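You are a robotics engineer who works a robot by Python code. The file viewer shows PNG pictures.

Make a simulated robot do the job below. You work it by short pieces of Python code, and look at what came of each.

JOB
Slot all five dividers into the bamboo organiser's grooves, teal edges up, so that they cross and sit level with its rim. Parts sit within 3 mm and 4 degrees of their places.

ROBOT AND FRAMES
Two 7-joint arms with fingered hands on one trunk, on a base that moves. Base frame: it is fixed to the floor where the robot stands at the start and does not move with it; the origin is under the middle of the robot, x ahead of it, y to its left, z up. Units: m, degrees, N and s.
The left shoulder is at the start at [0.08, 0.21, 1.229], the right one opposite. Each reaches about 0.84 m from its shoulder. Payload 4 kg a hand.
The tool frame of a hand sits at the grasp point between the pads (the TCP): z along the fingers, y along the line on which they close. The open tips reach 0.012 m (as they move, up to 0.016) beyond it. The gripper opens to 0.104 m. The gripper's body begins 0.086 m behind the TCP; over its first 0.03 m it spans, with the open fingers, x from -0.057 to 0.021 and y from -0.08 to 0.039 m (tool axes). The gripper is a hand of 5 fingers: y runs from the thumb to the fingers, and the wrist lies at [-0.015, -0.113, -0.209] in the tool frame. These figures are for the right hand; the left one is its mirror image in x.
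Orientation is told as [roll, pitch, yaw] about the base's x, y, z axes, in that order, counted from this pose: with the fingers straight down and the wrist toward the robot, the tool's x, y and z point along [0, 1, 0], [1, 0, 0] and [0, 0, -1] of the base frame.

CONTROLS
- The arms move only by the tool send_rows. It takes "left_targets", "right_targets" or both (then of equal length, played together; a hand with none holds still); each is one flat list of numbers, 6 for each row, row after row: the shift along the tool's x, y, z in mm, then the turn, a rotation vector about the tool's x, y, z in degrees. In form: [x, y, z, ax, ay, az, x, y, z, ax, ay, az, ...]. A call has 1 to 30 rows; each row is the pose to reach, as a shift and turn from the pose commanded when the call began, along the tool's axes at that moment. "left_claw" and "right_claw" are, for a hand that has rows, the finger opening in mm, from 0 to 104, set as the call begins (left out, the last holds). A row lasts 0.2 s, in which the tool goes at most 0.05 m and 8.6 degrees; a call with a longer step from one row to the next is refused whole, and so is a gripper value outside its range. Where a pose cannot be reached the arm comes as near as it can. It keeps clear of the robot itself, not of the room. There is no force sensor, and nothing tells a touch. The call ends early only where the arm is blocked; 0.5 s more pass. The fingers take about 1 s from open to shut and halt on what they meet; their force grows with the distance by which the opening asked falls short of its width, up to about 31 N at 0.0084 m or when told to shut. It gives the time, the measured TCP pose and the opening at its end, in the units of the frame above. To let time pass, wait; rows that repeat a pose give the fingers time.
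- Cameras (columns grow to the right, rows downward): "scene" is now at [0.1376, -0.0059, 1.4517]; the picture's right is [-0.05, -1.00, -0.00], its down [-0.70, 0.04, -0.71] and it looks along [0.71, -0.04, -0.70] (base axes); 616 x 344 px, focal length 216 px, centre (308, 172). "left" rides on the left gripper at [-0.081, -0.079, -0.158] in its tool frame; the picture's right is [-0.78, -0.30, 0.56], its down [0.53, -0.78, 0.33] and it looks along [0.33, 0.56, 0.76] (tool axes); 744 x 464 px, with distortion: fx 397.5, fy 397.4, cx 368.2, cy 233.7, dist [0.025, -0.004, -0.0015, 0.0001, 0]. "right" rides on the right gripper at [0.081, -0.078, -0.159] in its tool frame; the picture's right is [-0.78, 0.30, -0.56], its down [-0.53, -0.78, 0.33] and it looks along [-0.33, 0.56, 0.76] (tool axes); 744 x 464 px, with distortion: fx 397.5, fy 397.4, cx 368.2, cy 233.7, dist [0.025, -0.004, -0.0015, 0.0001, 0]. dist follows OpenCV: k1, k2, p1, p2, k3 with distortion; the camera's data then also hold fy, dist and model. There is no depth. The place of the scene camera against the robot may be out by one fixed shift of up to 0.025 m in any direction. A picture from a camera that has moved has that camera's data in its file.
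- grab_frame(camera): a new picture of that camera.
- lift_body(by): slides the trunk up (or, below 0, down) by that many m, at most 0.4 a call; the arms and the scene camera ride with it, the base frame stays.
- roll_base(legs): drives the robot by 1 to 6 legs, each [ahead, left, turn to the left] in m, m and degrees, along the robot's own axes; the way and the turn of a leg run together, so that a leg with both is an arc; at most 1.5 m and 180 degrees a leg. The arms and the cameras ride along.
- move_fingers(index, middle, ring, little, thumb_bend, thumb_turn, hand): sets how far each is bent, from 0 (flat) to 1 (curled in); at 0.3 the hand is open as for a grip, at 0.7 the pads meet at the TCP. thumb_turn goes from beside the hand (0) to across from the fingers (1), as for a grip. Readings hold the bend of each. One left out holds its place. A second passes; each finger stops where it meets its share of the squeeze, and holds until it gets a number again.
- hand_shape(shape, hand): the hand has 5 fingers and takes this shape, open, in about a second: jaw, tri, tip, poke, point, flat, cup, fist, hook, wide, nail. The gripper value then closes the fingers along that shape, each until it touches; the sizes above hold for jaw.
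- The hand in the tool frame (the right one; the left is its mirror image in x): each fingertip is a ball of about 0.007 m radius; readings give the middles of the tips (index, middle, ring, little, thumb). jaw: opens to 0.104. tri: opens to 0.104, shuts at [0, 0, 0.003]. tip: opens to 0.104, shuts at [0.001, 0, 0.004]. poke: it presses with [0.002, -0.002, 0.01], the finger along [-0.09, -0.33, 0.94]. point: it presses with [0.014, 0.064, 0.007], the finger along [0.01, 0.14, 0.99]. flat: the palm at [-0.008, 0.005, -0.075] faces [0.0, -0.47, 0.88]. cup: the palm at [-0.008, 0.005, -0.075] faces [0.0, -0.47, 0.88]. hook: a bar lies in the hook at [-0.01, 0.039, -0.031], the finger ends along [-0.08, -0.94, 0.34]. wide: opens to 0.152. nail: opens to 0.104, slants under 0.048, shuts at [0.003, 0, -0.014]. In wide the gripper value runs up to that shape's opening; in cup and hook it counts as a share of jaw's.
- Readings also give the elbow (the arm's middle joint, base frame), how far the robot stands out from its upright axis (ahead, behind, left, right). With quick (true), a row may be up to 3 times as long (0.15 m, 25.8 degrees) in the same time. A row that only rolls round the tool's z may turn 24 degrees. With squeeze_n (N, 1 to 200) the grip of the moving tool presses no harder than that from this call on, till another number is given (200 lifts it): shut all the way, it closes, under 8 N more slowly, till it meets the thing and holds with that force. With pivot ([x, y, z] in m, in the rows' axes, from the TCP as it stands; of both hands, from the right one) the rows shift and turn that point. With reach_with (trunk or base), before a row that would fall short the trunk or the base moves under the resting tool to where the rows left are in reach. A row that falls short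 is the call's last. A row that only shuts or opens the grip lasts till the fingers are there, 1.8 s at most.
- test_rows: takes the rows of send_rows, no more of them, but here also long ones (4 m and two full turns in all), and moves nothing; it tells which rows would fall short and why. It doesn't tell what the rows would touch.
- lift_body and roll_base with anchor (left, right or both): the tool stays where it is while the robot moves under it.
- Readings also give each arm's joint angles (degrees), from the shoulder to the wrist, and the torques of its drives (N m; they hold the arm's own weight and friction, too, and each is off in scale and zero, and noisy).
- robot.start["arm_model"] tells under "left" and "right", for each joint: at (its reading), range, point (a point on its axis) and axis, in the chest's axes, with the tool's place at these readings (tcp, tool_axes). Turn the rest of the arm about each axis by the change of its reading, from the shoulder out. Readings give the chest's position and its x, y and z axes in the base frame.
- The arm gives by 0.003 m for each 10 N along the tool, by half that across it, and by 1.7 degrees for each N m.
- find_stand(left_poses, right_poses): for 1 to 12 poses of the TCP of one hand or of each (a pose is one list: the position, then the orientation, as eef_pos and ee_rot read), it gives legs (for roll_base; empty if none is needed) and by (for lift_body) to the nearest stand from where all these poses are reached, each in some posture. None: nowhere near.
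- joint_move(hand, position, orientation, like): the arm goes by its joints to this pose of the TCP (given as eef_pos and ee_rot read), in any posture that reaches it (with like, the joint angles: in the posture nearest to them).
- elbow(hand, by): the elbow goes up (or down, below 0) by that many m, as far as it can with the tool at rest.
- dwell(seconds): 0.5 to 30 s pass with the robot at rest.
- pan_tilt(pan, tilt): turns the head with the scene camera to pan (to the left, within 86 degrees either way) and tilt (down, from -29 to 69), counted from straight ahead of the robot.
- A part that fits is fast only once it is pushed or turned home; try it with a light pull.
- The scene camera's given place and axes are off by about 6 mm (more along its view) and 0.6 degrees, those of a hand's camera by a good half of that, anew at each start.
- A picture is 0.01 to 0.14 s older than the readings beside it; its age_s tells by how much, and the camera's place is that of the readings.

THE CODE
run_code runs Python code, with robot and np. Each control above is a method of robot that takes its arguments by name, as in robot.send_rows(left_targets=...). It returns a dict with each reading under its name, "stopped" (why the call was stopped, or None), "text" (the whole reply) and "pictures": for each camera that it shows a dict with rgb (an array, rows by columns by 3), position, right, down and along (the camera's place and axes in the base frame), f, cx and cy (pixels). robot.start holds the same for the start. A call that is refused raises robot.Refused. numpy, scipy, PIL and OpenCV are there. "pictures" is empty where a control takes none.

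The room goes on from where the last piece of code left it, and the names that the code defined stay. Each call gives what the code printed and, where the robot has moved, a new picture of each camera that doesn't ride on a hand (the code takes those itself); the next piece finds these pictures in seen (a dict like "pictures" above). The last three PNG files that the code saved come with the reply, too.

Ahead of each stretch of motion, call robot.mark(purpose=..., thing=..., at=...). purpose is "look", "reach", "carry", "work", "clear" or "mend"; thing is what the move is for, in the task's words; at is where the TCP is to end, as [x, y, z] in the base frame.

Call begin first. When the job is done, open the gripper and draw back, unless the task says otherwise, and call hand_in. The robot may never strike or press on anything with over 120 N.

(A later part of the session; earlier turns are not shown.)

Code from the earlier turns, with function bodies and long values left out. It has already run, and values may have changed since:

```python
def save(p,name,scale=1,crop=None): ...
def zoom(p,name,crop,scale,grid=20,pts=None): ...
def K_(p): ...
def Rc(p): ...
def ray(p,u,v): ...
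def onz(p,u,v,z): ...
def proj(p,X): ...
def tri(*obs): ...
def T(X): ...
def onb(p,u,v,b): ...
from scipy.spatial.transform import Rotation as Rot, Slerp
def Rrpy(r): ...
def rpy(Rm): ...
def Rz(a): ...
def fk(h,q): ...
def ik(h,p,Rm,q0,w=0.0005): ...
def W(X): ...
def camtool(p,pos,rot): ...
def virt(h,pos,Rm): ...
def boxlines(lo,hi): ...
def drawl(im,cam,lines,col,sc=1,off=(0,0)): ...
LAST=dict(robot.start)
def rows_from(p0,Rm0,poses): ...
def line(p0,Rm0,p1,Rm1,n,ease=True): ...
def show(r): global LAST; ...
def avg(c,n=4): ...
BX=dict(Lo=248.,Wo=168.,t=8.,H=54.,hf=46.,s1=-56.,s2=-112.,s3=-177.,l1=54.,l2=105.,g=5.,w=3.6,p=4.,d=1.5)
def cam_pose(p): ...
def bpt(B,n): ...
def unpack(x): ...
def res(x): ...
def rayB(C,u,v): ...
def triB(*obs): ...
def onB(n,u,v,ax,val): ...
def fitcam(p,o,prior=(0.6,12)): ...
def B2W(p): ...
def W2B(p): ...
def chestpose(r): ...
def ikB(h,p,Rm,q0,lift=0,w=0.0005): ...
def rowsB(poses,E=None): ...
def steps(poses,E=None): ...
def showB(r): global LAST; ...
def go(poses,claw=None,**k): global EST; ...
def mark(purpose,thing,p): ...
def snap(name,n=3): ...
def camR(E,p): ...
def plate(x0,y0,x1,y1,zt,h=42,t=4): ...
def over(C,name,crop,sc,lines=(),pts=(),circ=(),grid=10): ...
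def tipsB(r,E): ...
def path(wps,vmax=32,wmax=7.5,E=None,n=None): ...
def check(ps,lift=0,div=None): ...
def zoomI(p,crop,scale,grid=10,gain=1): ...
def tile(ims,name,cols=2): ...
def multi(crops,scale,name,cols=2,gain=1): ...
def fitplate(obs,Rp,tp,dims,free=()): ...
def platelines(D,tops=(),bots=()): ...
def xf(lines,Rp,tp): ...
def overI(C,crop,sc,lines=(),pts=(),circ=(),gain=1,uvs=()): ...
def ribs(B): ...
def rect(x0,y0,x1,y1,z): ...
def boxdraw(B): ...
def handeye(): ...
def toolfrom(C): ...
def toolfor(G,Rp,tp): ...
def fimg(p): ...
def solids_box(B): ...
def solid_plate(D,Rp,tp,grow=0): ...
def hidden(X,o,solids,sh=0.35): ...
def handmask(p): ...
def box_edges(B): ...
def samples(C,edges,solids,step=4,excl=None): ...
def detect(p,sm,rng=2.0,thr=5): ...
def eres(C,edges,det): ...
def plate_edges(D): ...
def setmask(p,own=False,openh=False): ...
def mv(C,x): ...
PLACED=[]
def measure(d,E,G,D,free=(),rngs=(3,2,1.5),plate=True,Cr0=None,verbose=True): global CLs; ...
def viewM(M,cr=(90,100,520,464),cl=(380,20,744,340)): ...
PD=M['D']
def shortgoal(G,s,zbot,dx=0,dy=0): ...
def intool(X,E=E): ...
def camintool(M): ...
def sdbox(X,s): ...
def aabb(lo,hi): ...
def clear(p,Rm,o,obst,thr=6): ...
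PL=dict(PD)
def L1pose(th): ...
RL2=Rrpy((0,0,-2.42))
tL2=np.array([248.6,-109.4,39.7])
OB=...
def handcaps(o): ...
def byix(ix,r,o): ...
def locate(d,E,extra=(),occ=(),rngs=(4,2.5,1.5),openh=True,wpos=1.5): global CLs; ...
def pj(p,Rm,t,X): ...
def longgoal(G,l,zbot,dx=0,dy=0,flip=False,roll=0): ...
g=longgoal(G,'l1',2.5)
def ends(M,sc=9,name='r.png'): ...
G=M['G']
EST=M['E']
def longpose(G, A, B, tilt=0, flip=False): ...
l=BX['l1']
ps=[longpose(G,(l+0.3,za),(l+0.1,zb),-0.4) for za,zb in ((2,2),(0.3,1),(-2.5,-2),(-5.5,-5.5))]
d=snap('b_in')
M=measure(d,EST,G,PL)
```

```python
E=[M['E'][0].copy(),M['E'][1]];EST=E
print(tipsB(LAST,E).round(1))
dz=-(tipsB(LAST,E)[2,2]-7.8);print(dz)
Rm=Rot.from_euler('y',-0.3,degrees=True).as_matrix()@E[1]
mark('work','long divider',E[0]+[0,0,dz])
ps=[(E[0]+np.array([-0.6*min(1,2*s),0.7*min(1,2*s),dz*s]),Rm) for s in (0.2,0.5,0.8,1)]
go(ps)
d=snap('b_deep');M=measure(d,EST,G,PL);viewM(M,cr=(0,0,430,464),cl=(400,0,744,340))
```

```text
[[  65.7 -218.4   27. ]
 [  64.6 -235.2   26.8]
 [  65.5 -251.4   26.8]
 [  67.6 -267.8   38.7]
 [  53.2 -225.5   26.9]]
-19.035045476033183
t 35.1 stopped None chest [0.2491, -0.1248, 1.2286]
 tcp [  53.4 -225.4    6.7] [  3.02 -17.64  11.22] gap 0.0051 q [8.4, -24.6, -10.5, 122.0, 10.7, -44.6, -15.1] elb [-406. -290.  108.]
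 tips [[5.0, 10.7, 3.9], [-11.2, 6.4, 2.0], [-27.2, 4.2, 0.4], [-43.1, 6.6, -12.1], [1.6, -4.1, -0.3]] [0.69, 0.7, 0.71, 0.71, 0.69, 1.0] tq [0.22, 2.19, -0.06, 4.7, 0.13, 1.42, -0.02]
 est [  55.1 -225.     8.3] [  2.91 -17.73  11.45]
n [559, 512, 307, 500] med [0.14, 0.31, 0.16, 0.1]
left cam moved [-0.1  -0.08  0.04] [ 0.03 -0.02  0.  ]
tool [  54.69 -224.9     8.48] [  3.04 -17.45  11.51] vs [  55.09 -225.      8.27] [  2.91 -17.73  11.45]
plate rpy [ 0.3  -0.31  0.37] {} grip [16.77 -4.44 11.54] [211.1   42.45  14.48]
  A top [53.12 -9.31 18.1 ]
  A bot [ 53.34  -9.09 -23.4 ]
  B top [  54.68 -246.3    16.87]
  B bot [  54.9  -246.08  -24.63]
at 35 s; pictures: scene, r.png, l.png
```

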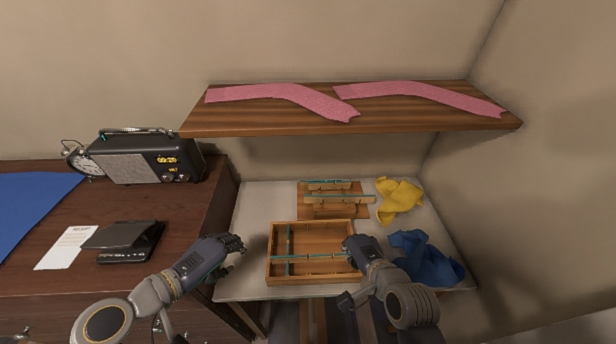

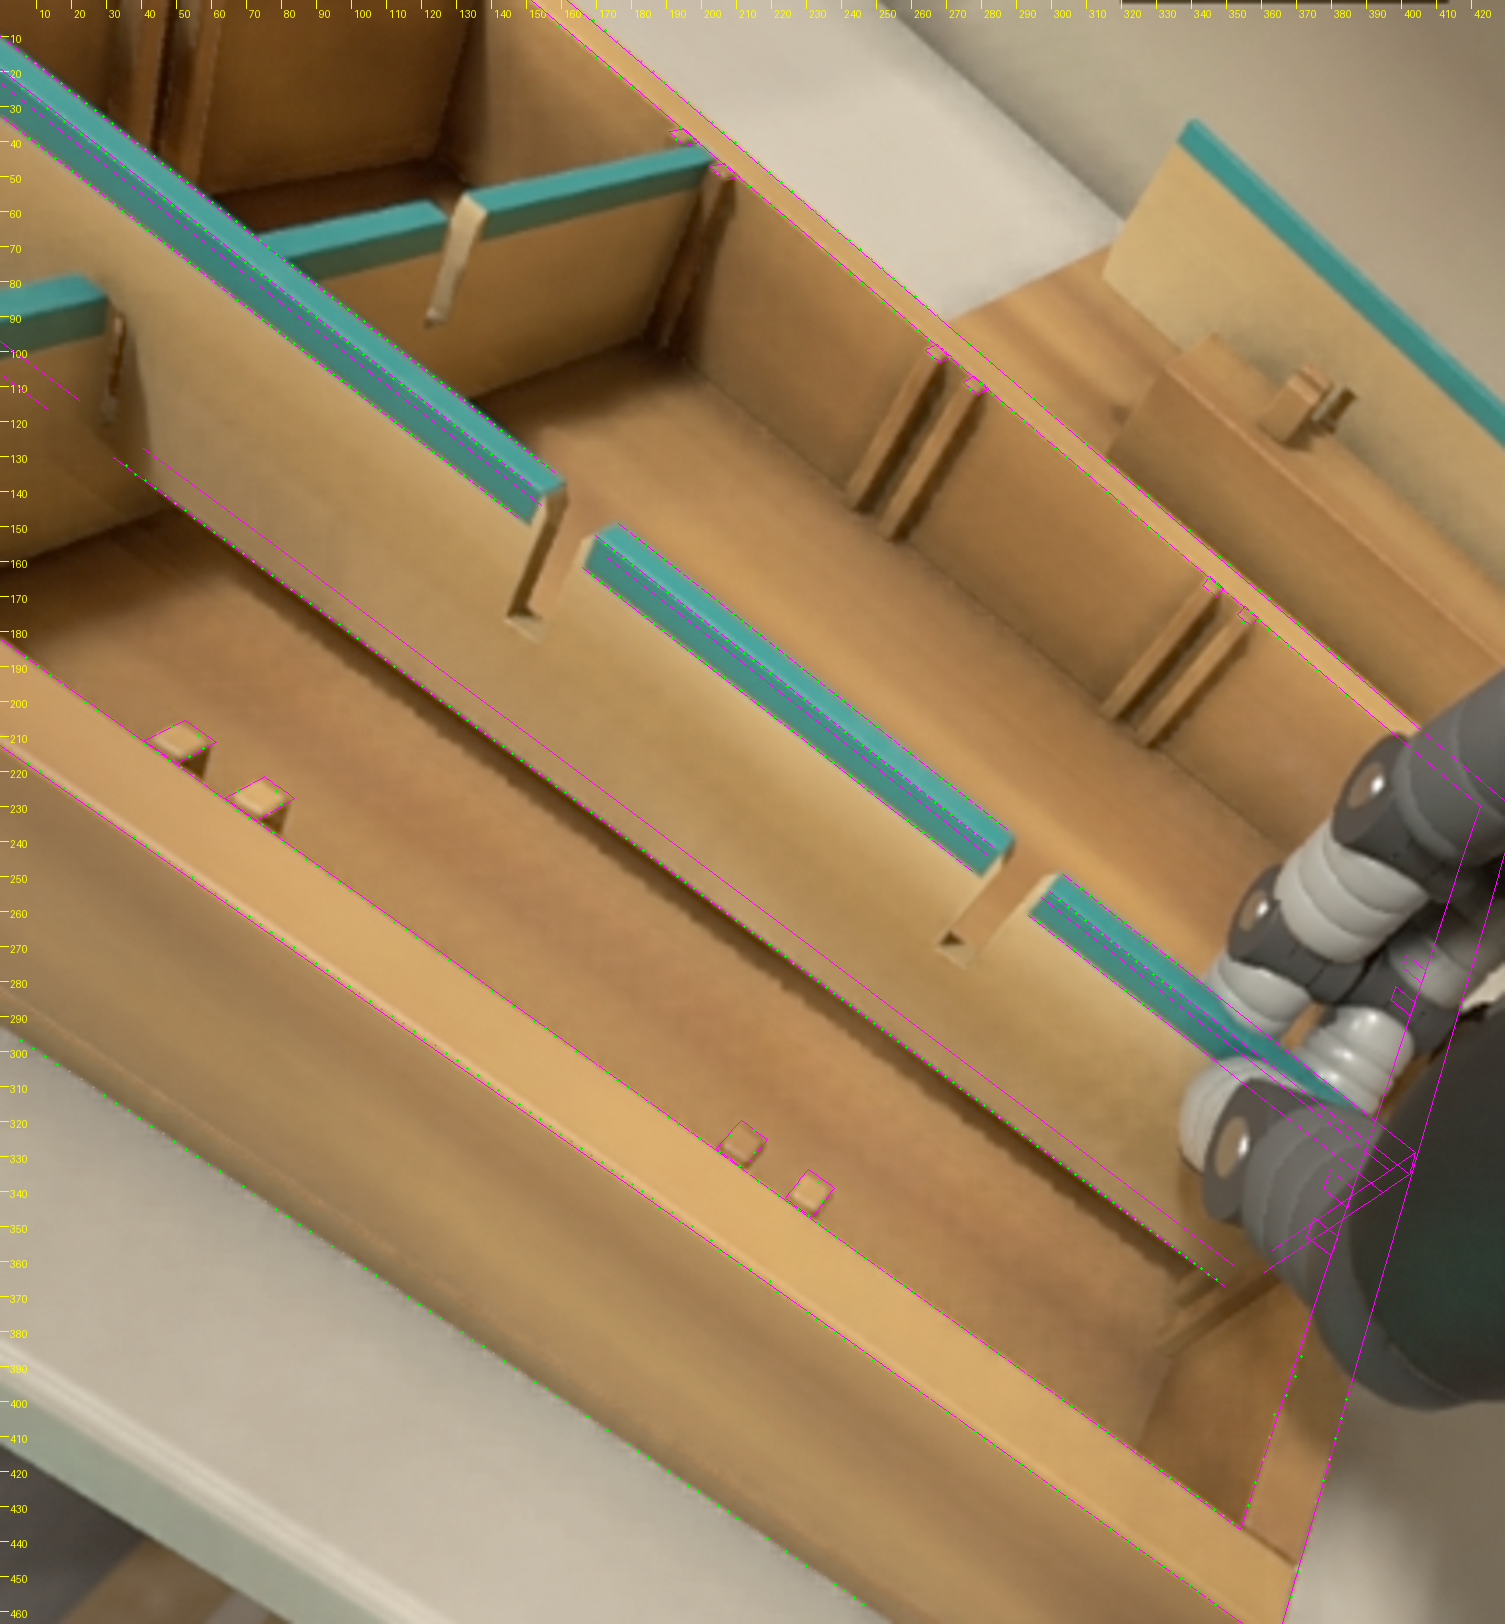

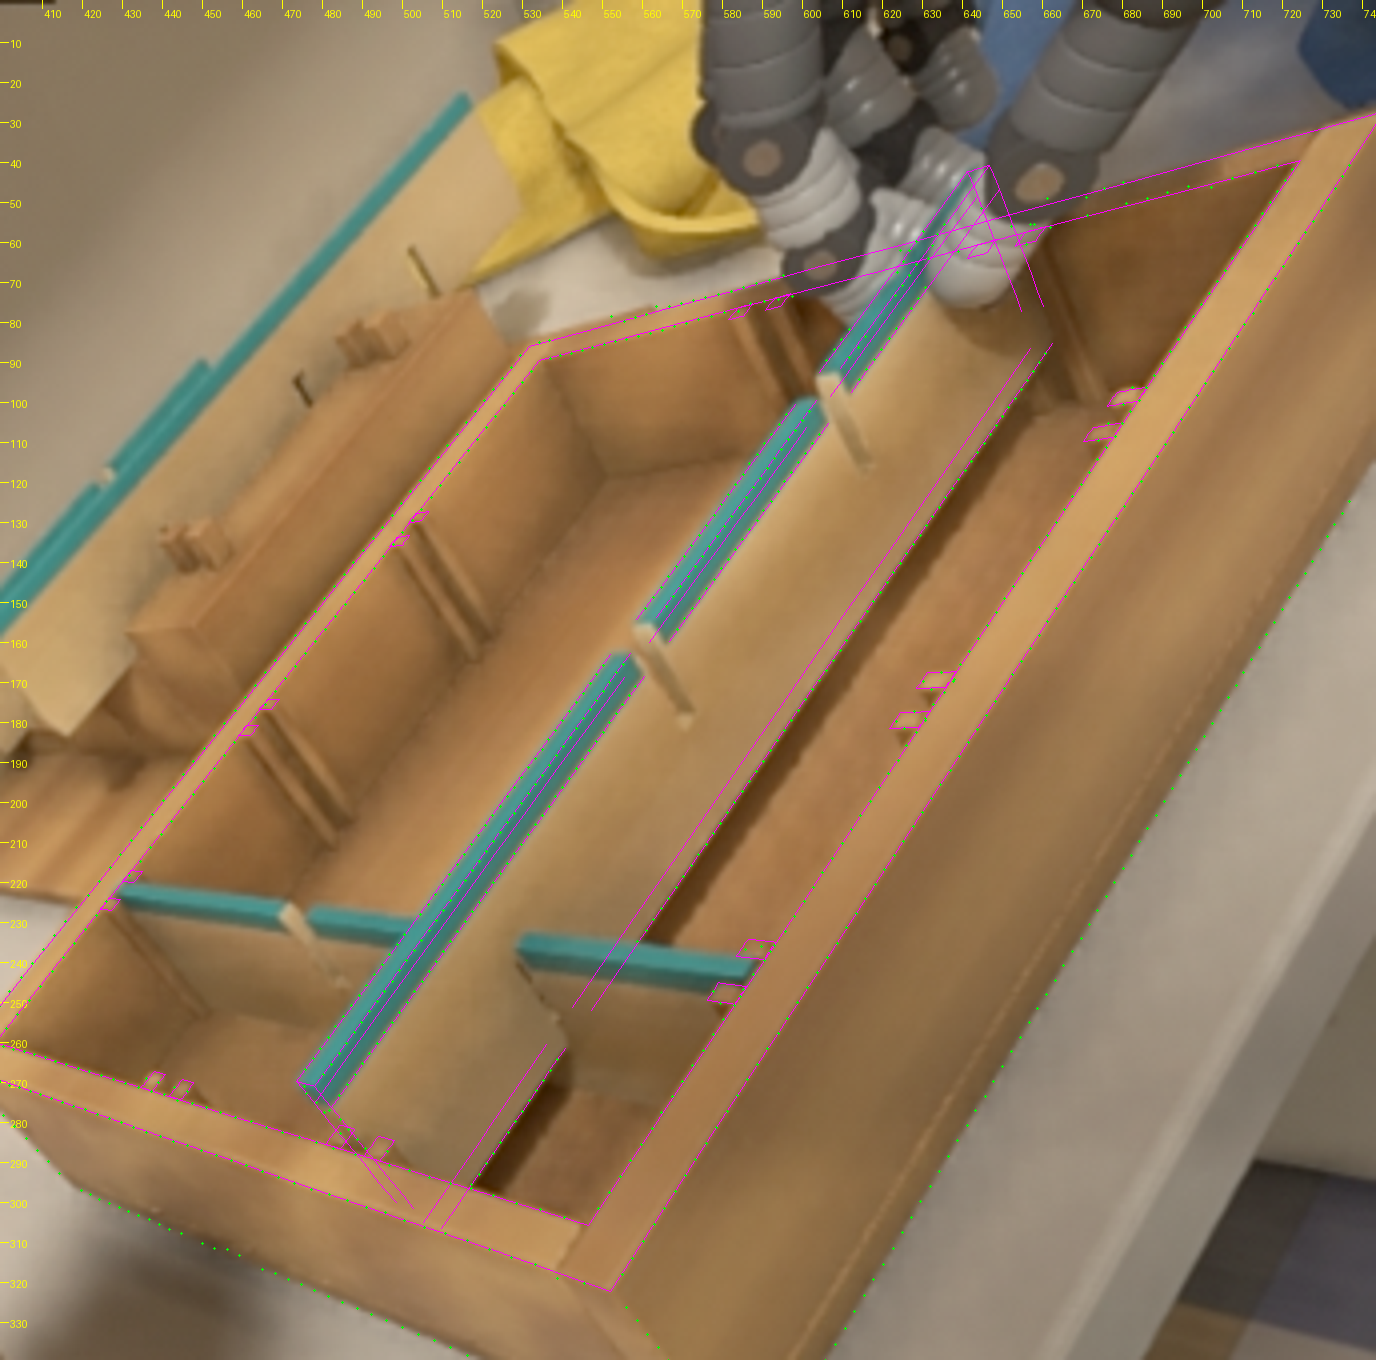

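```python
EST=M['E'];GL1=M['G']
mark('clear','long divider',EST[0]+[0,0,20])
go([(EST[0]+[0,0,0.5],EST[1])],claw=16)
d=snap('b_rel')
def fitplaced(d,E,D,Rp,tp,**k):
    G=(E[1].T@Rp,E[1].T@(tp-E[0]));return measure(d,E,G,D,**k)
M=fitplaced(d,EST,PL,Rrpy((0,0,0)),np.array([BX['l1'],-9.4,0]));viewM(M,cr=(0,0,430,464),cl=(400,0,744,340))
```

```text
t 36.4 stopped None chest [0.2492, -0.1248, 1.2286]
 tcp [  53.1 -225.1    7.9] [  2.92 -17.74  11.32] gap 0.0158 q [8.4, -24.7, -10.5, 122.2, 10.8, -44.6, -15.1] elb [-407. -287.  112.]
 tips [[5.6, 15.3, 4.7], [-10.7, 13.8, 2.9], [-27.0, 14.9, -0.3], [-42.8, 18.4, -11.2], [0.5, -15.4, 3.0]] [0.63, 0.65, 0.64, 0.64, 0.64, 1.0] tq [0.14, 1.45, -0.26, 4.66, 0.26, 1.16, -0.03]
 est [  54.7 -224.9    9. ] [  3.04 -17.45  11.51]
n [573, 505, 298, 465] med [0.17, 0.28, 0.13, 0.11]
left cam moved [ 0.03  0.04 -0.08] [-0.   -0.01 -0.01]
tool [  54.37 -224.73    9.26] [  3.07 -17.52  11.49] vs [  54.69 -224.9     8.98] [  3.04 -17.45  11.51]
plate rpy [-0.01 -0.74  0.05] {} grip [16.41 -4.88 11.78] [211.35  37.72  31.49]
  A top [53.18 -7.89  1.43]
  A bot [ 53.71  -7.9  -40.06]
  B top [  53.37 -244.89    1.49]
  B bot [  53.91 -244.9   -40.01]
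at 36 s; pictures: scene, r.png, l.png
```

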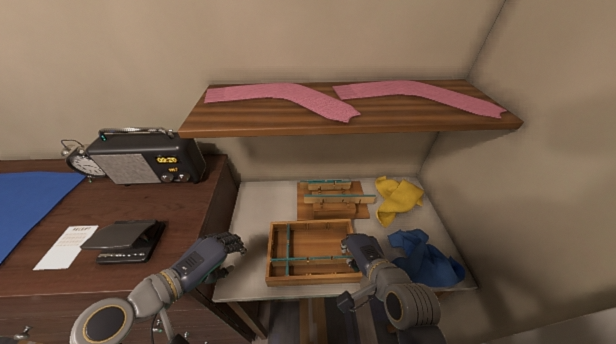

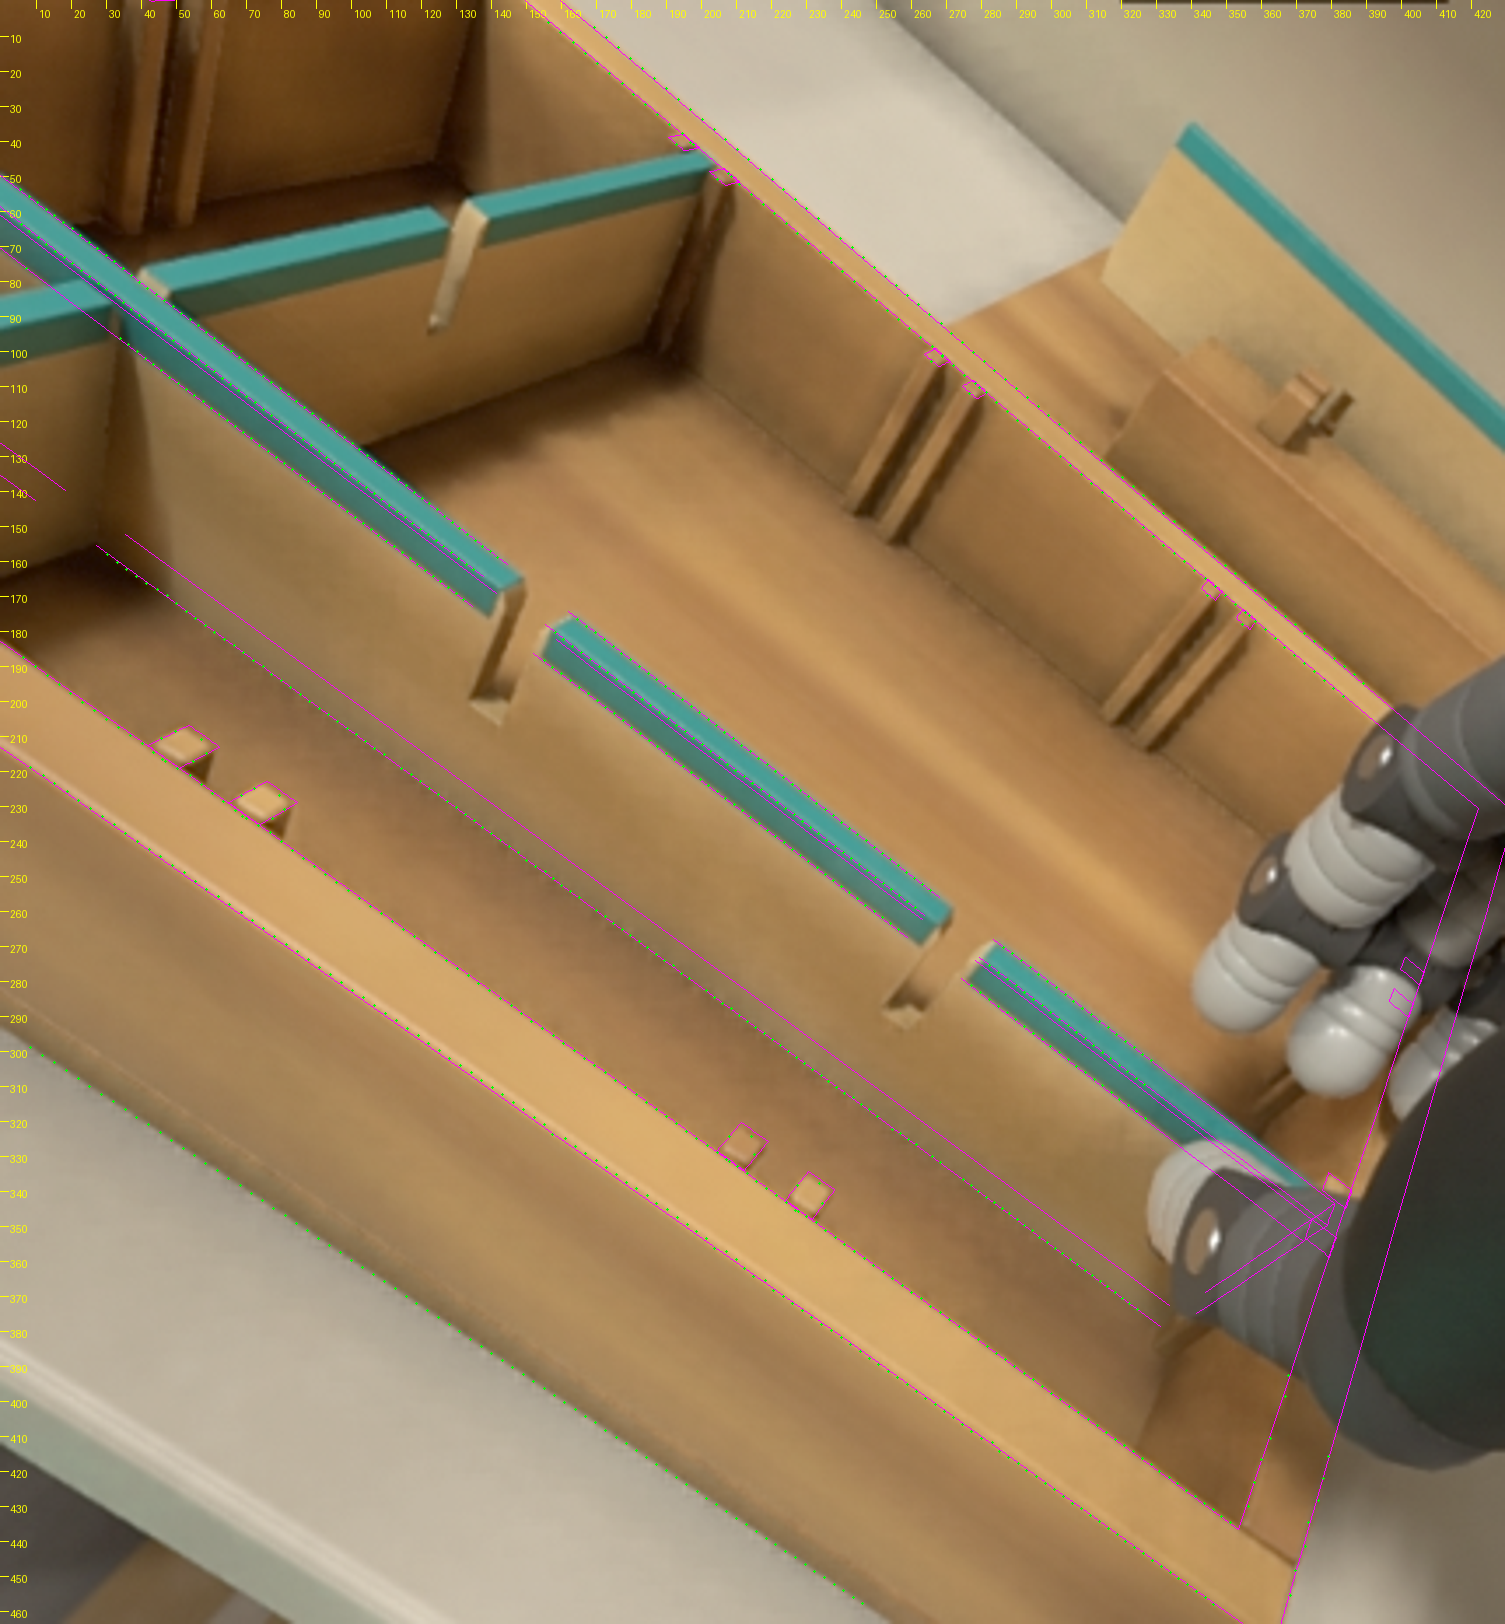

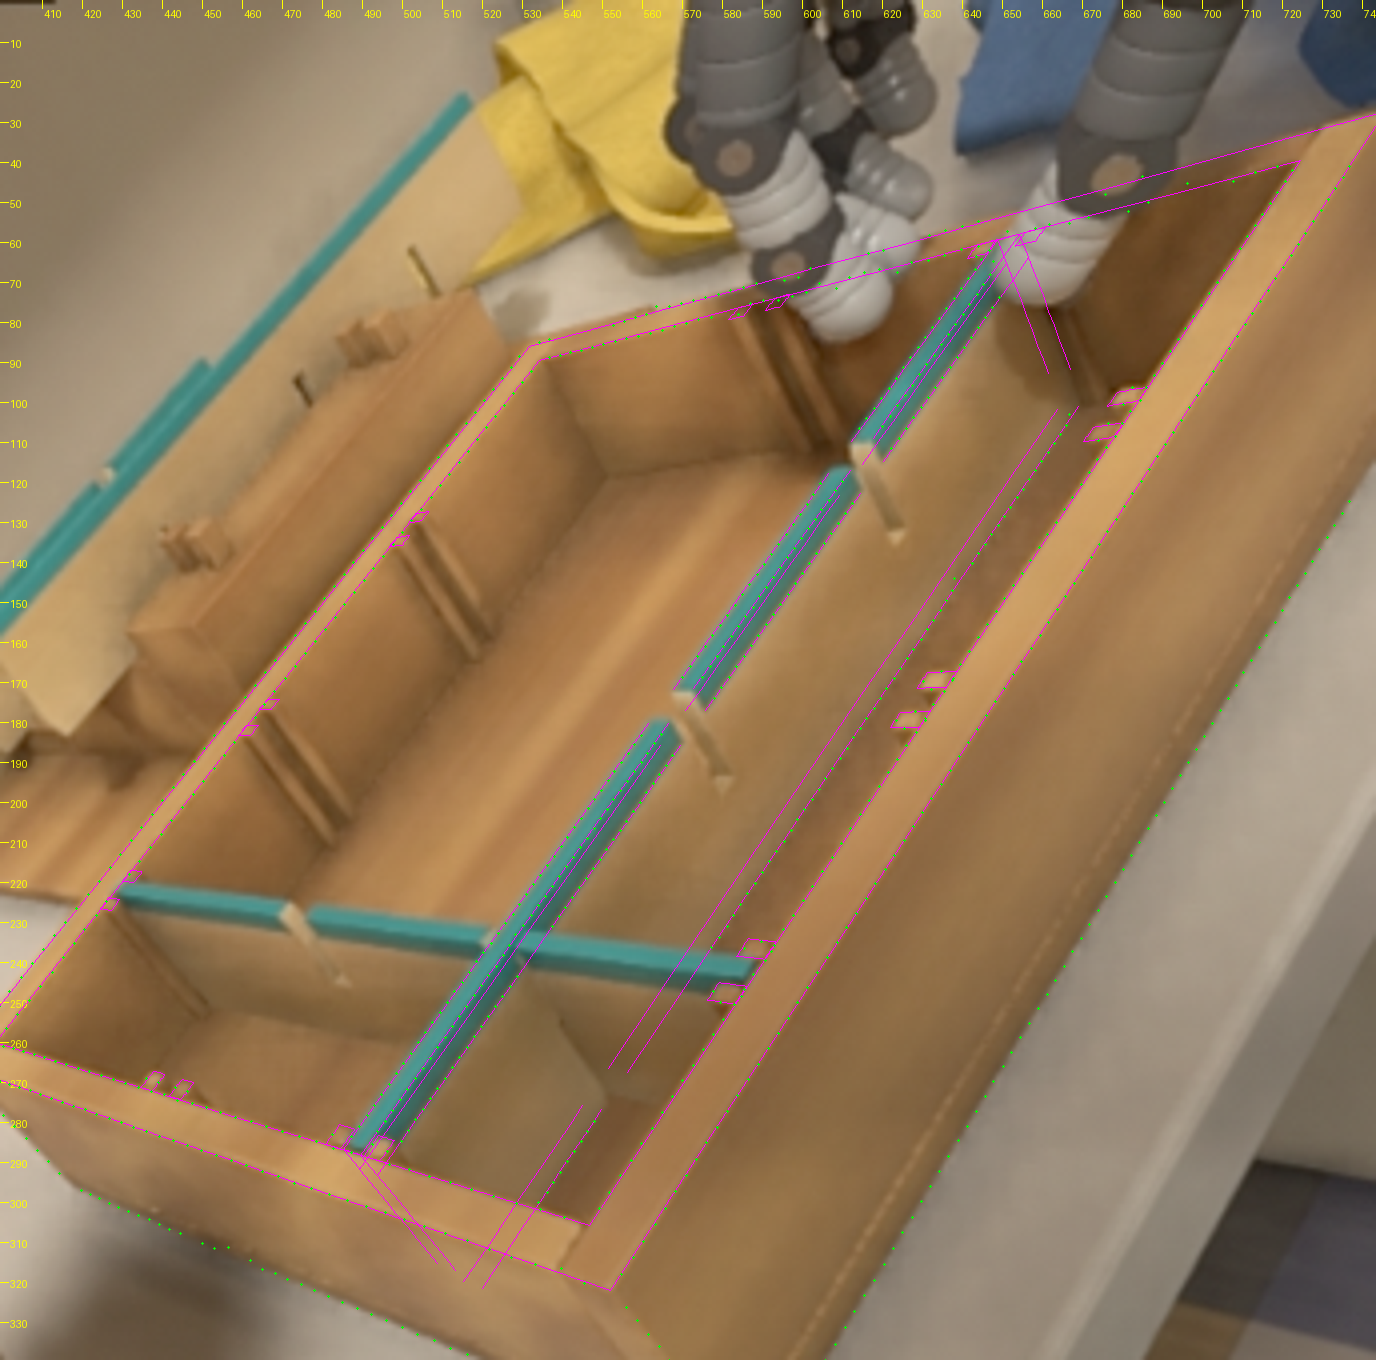

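```python
PLACED.append((dict(PL),Rrpy((0,0,0)),np.array([BX['l1'],-9.4,0.2])))
EST=M['E'];CLs=M['Cl'][1:]
r0=rpy(EST[1])
ps=path([(EST[0]+[6,0,24],r0,18),((150,-212,64),(1,-14,7),45),((250,-197,68),(0,-10,3),45),((305,-192,62),(0,-8,2),32),((329,-191,36),(0,-8,2),18)])
check(ps)
ob=dict(OB,rim=aabb((0,-256,-48),(176,0,0)),Sb=solid_plate(PD,Rrpy((0,0,0.3)),np.array([330.6,-125.9,13.2])),Sc=solid_plate(PD,Rrpy((0,0,0.8)),np.array([348.6,-96.6,0.6])))
for p,Rm in ps:
    c=clear(p,Rm,12,ob,12)
    if c: print(p.round(),c)
mark('reach','second short divider',(330,-191,9))
go(ps,claw=10)
d=snap('c_pre')
rack_l=xf(plate_edges(PL),RL2,tL2)+xf(plate_edges(PD),*ob['Sb'][:2])+xf(plate_edges(PD),*ob['Sc'][:2])
overI(camR(EST,d['right']),(100,100,460,464),4,rack_l,circ=tipsB(LAST,EST),gain=0.8).save('r.png')
overI((d['left'],)+tuple(CLs),(340,40,500,220),7,rack_l,circ=tipsB(LAST,EST),gain=0.8).save('l.png')
```

```text
[  57. -225.   25.] [  3. -18.  11.] q [  9. -22. -11. 124.  10. -50. -13.] 0.0 wr [-105. -284.  189.] shelf gap 264 
[  66. -224.   39.] [  3. -17.  11.] q [  9. -18. -13. 125.   8. -54. -11.] 0.0 wr [ -96. -283.  204.] shelf gap 249 
[ 103. -219.   54.] [  2. -16.   9.] q [  8.  -7. -16. 121.   1. -62.  -1.] 0.0 wr [ -58. -268.  224.] shelf gap 206 
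[ 147. -212.   64.] [  1. -14.   7.] q [  5.   6. -17. 114.  -3. -68.   6.] 0.0 wr [ -10. -251.  239.] shelf gap 157 
[ 186. -206.   66.] [  1. -13.   5.] q [  3.  15. -17. 105.  -4. -71.  11.] 0.0 wr [  33. -238.  246.] shelf gap 116 
[ 226. -200.   68.] [  0. -11.   4.] q [  1.  23. -17.  96.  -4. -72.  14.] 0.0 wr [  76. -225.  251.] shelf gap 78 
[ 260. -196.   68.] [  0. -10.   3.] q [ -0.  30. -16.  87.  -4. -71.  16.] 0.0 wr [ 114. -218.  255.] shelf gap 51 
[ 290. -193.   65.] [-0. -8.  2.] q [ -1.  36. -16.  78.  -3. -69.  17.] 0.0 wr [ 148. -214.  255.] shelf gap 39 
[ 309. -192.   60.] [ 0. -8.  2.] q [ -2.  39. -16.  72.  -2. -67.  17.] 0.0 wr [ 168. -212.  252.] shelf gap 41 
[ 323. -191.   50.] [ 0. -8.  2.] q [ -2.  41. -15.  68.  -2. -64.  17.] 0.0 wr [ 182. -211.  242.] shelf gap 51 
[ 329. -191.   36.] [ 0. -8.  2.] q [ -2.  41. -16.  64.  -2. -61.  17.] 0.0 wr [ 188. -211.  227.] shelf gap 66 
[  57. -225.   25.] {'rim': (11.4, 'th1')}
t 39.1 stopped None chest [0.2521, -0.1238, 1.2286]
 tcp [ 329.1 -192.8   34.1] [-0.39 -8.34  1.93] gap 0.0101 q [-0.6, 39.9, -18.6, 66.3, -2.0, -60.9, 18.8] elb [ -81. -303.  135.]
 tips [[5.7, 12.3, 3.9], [-11.5, 12.4, 3.8], [-27.0, 12.1, -0.1], [-42.8, 15.0, -11.7], [0.8, -13.0, 2.4]] [0.66, 0.66, 0.66, 0.66, 0.66, 1.0] tq [0.67, 19.16, 0.67, 4.67, -0.5, 1.13, -0.01]
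 est [ 329. -191.   36.] [ 0. -8.  2.]
at 39 s; pictures: scene, r.png, l.png
```

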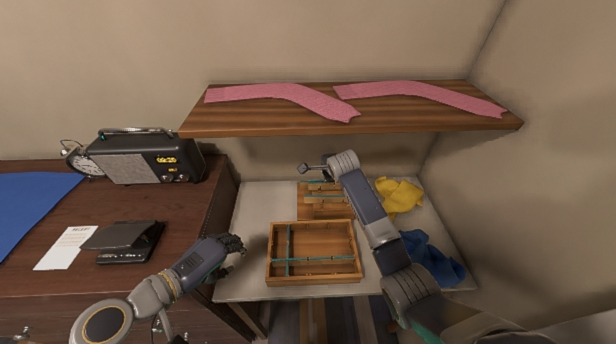

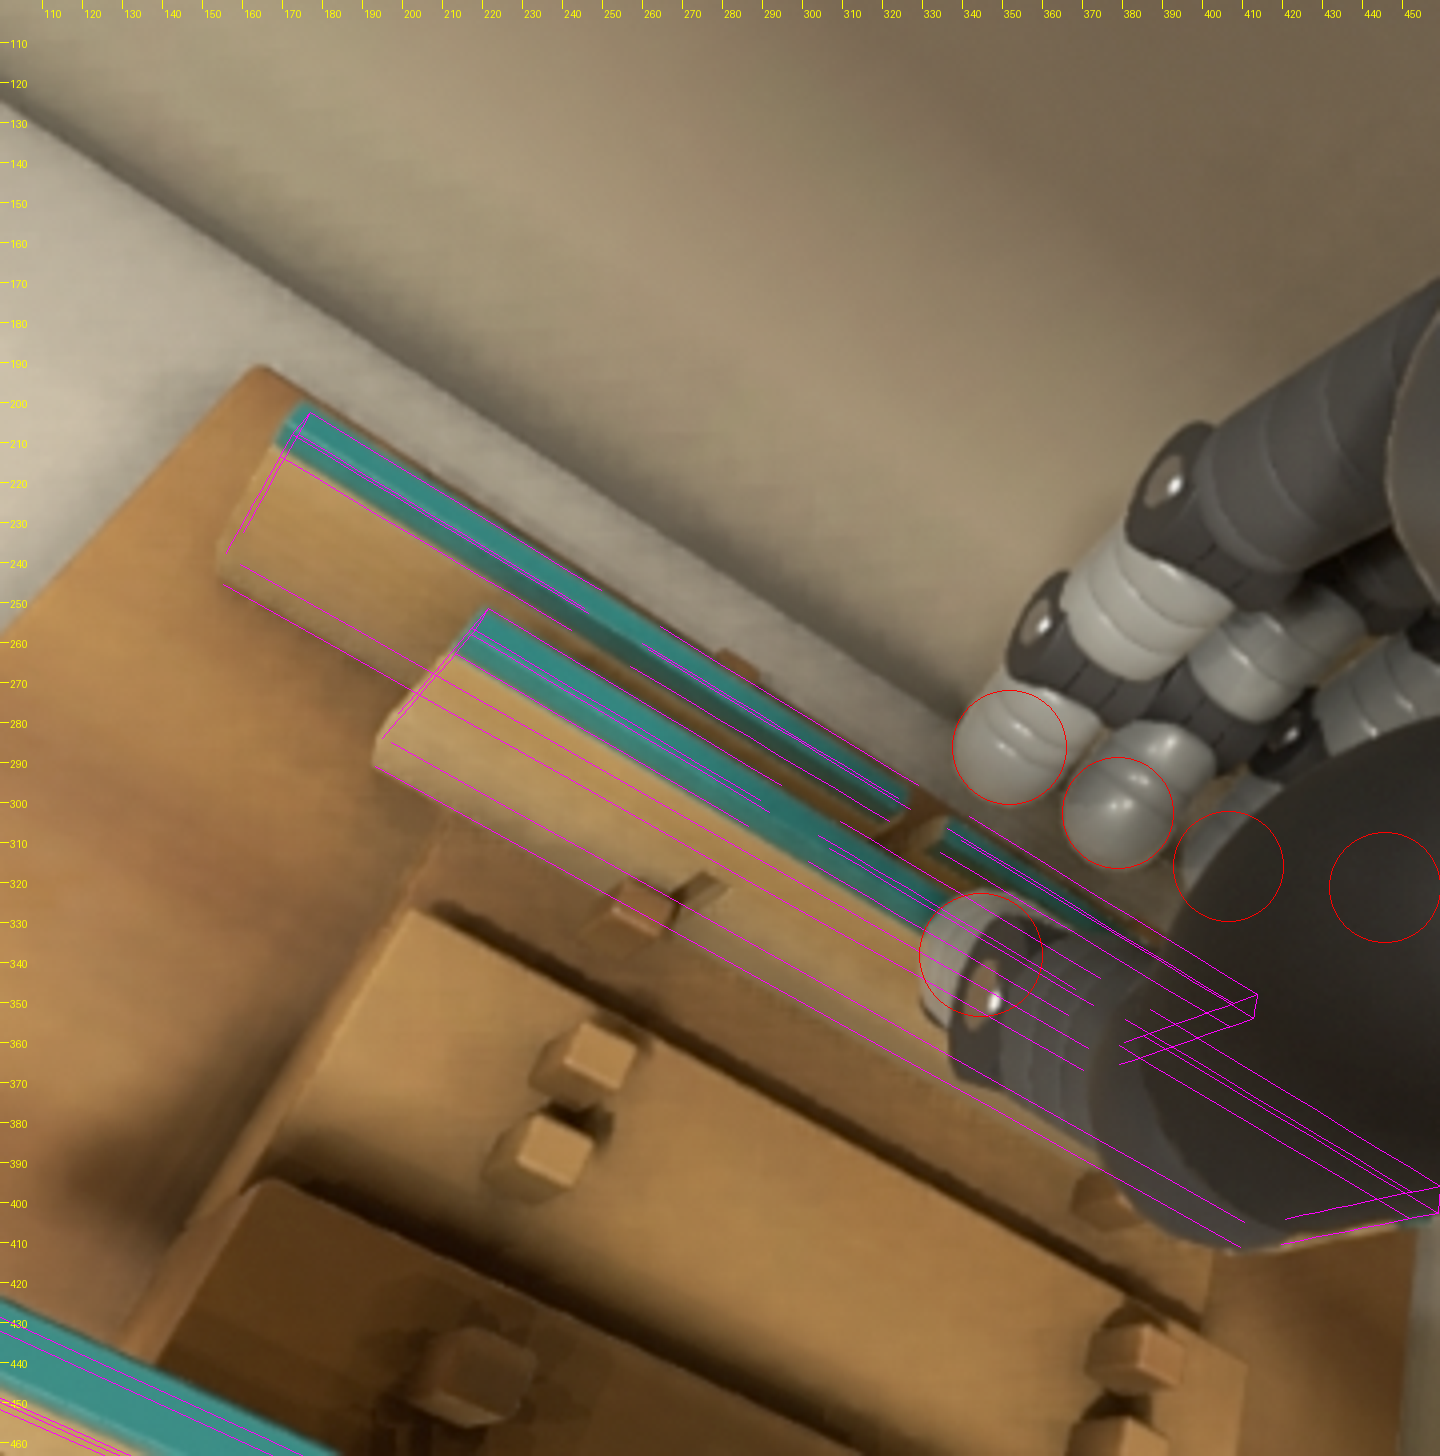

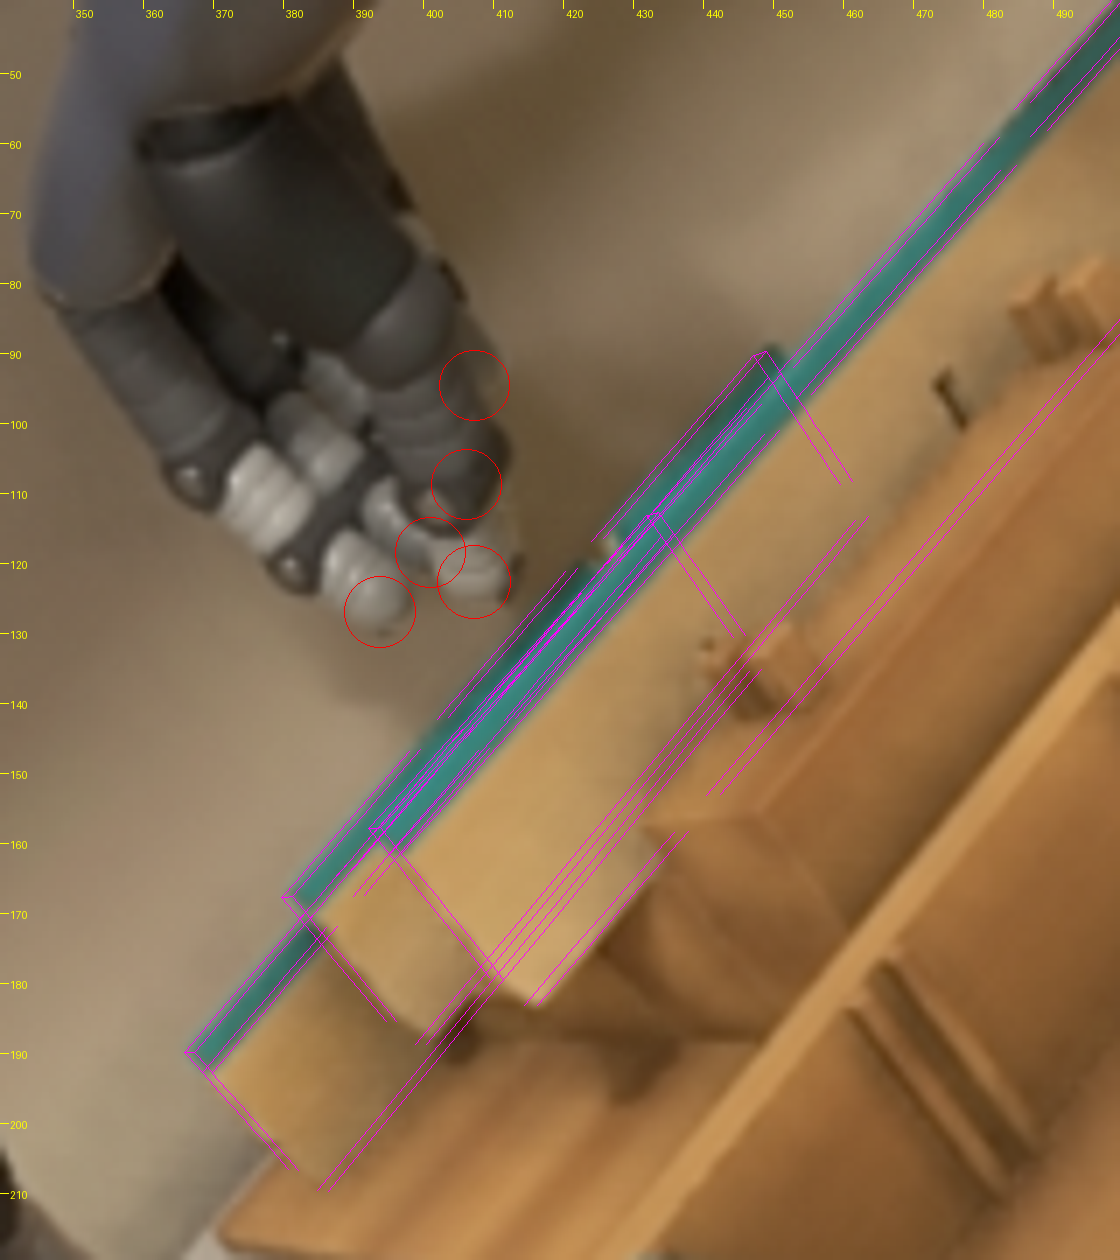

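```python
go([(np.array(p,float),EST[1]) for p in [(329.4,-191,30),(329.5,-191,20),(329.5,-191,12),(329.5,-191,7.7)]])
go([(EST[0]+[0.6,0,0],EST[1])],claw=0)
d=snap('c_grip',2)
overI(camR(EST,d['right']),(100,100,460,464),4,rack_l,gain=0.8).save('r.png')
```

```text
t 40.3 stopped None chest [0.2521, -0.1239, 1.2286]
 tcp [ 328.3 -192.     5.6] [-0.39 -8.44  1.93] gap 0.0101 q [-0.8, 38.2, -18.7, 63.3, -2.9, -56.4, 19.7] elb [ -94. -306.  128.]
 tips [[5.7, 12.3, 3.9], [-11.5, 12.4, 3.8], [-27.0, 12.1, -0.1], [-42.8, 15.0, -11.7], [0.8, -13.0, 2.4]] [0.66, 0.66, 0.66, 0.66, 0.66, 1.0] tq [-0.12, 18.85, 0.6, 4.43, -0.5, 1.07, 0.0]
 est [ 329.5 -191.     7.7] [ 0. -8.  2.]
t 41.2 stopped None chest [0.2521, -0.1239, 1.2286]
 tcp [ 330.5 -192.5    7.9] [-0.49 -8.44  1.93] gap 0.0014 q [-0.7, 38.4, -18.7, 63.1, -2.7, -56.3, 19.4] elb [ -94. -305.  129.]
 tips [[4.7, 5.5, 3.6], [-10.7, 5.8, 3.1], [-27.7, 5.0, 0.8], [-43.3, 4.2, -12.6], [0.6, -7.7, 2.4]] [0.7, 0.7, 0.7, 0.71, 0.7, 1.0] tq [0.72, 19.46, 0.54, 4.49, -0.37, 1.11, 0.03]
 est [ 330.1 -191.     7.7] [ 0. -8.  2.]
at 41 s; pictures: scene, r.png
```

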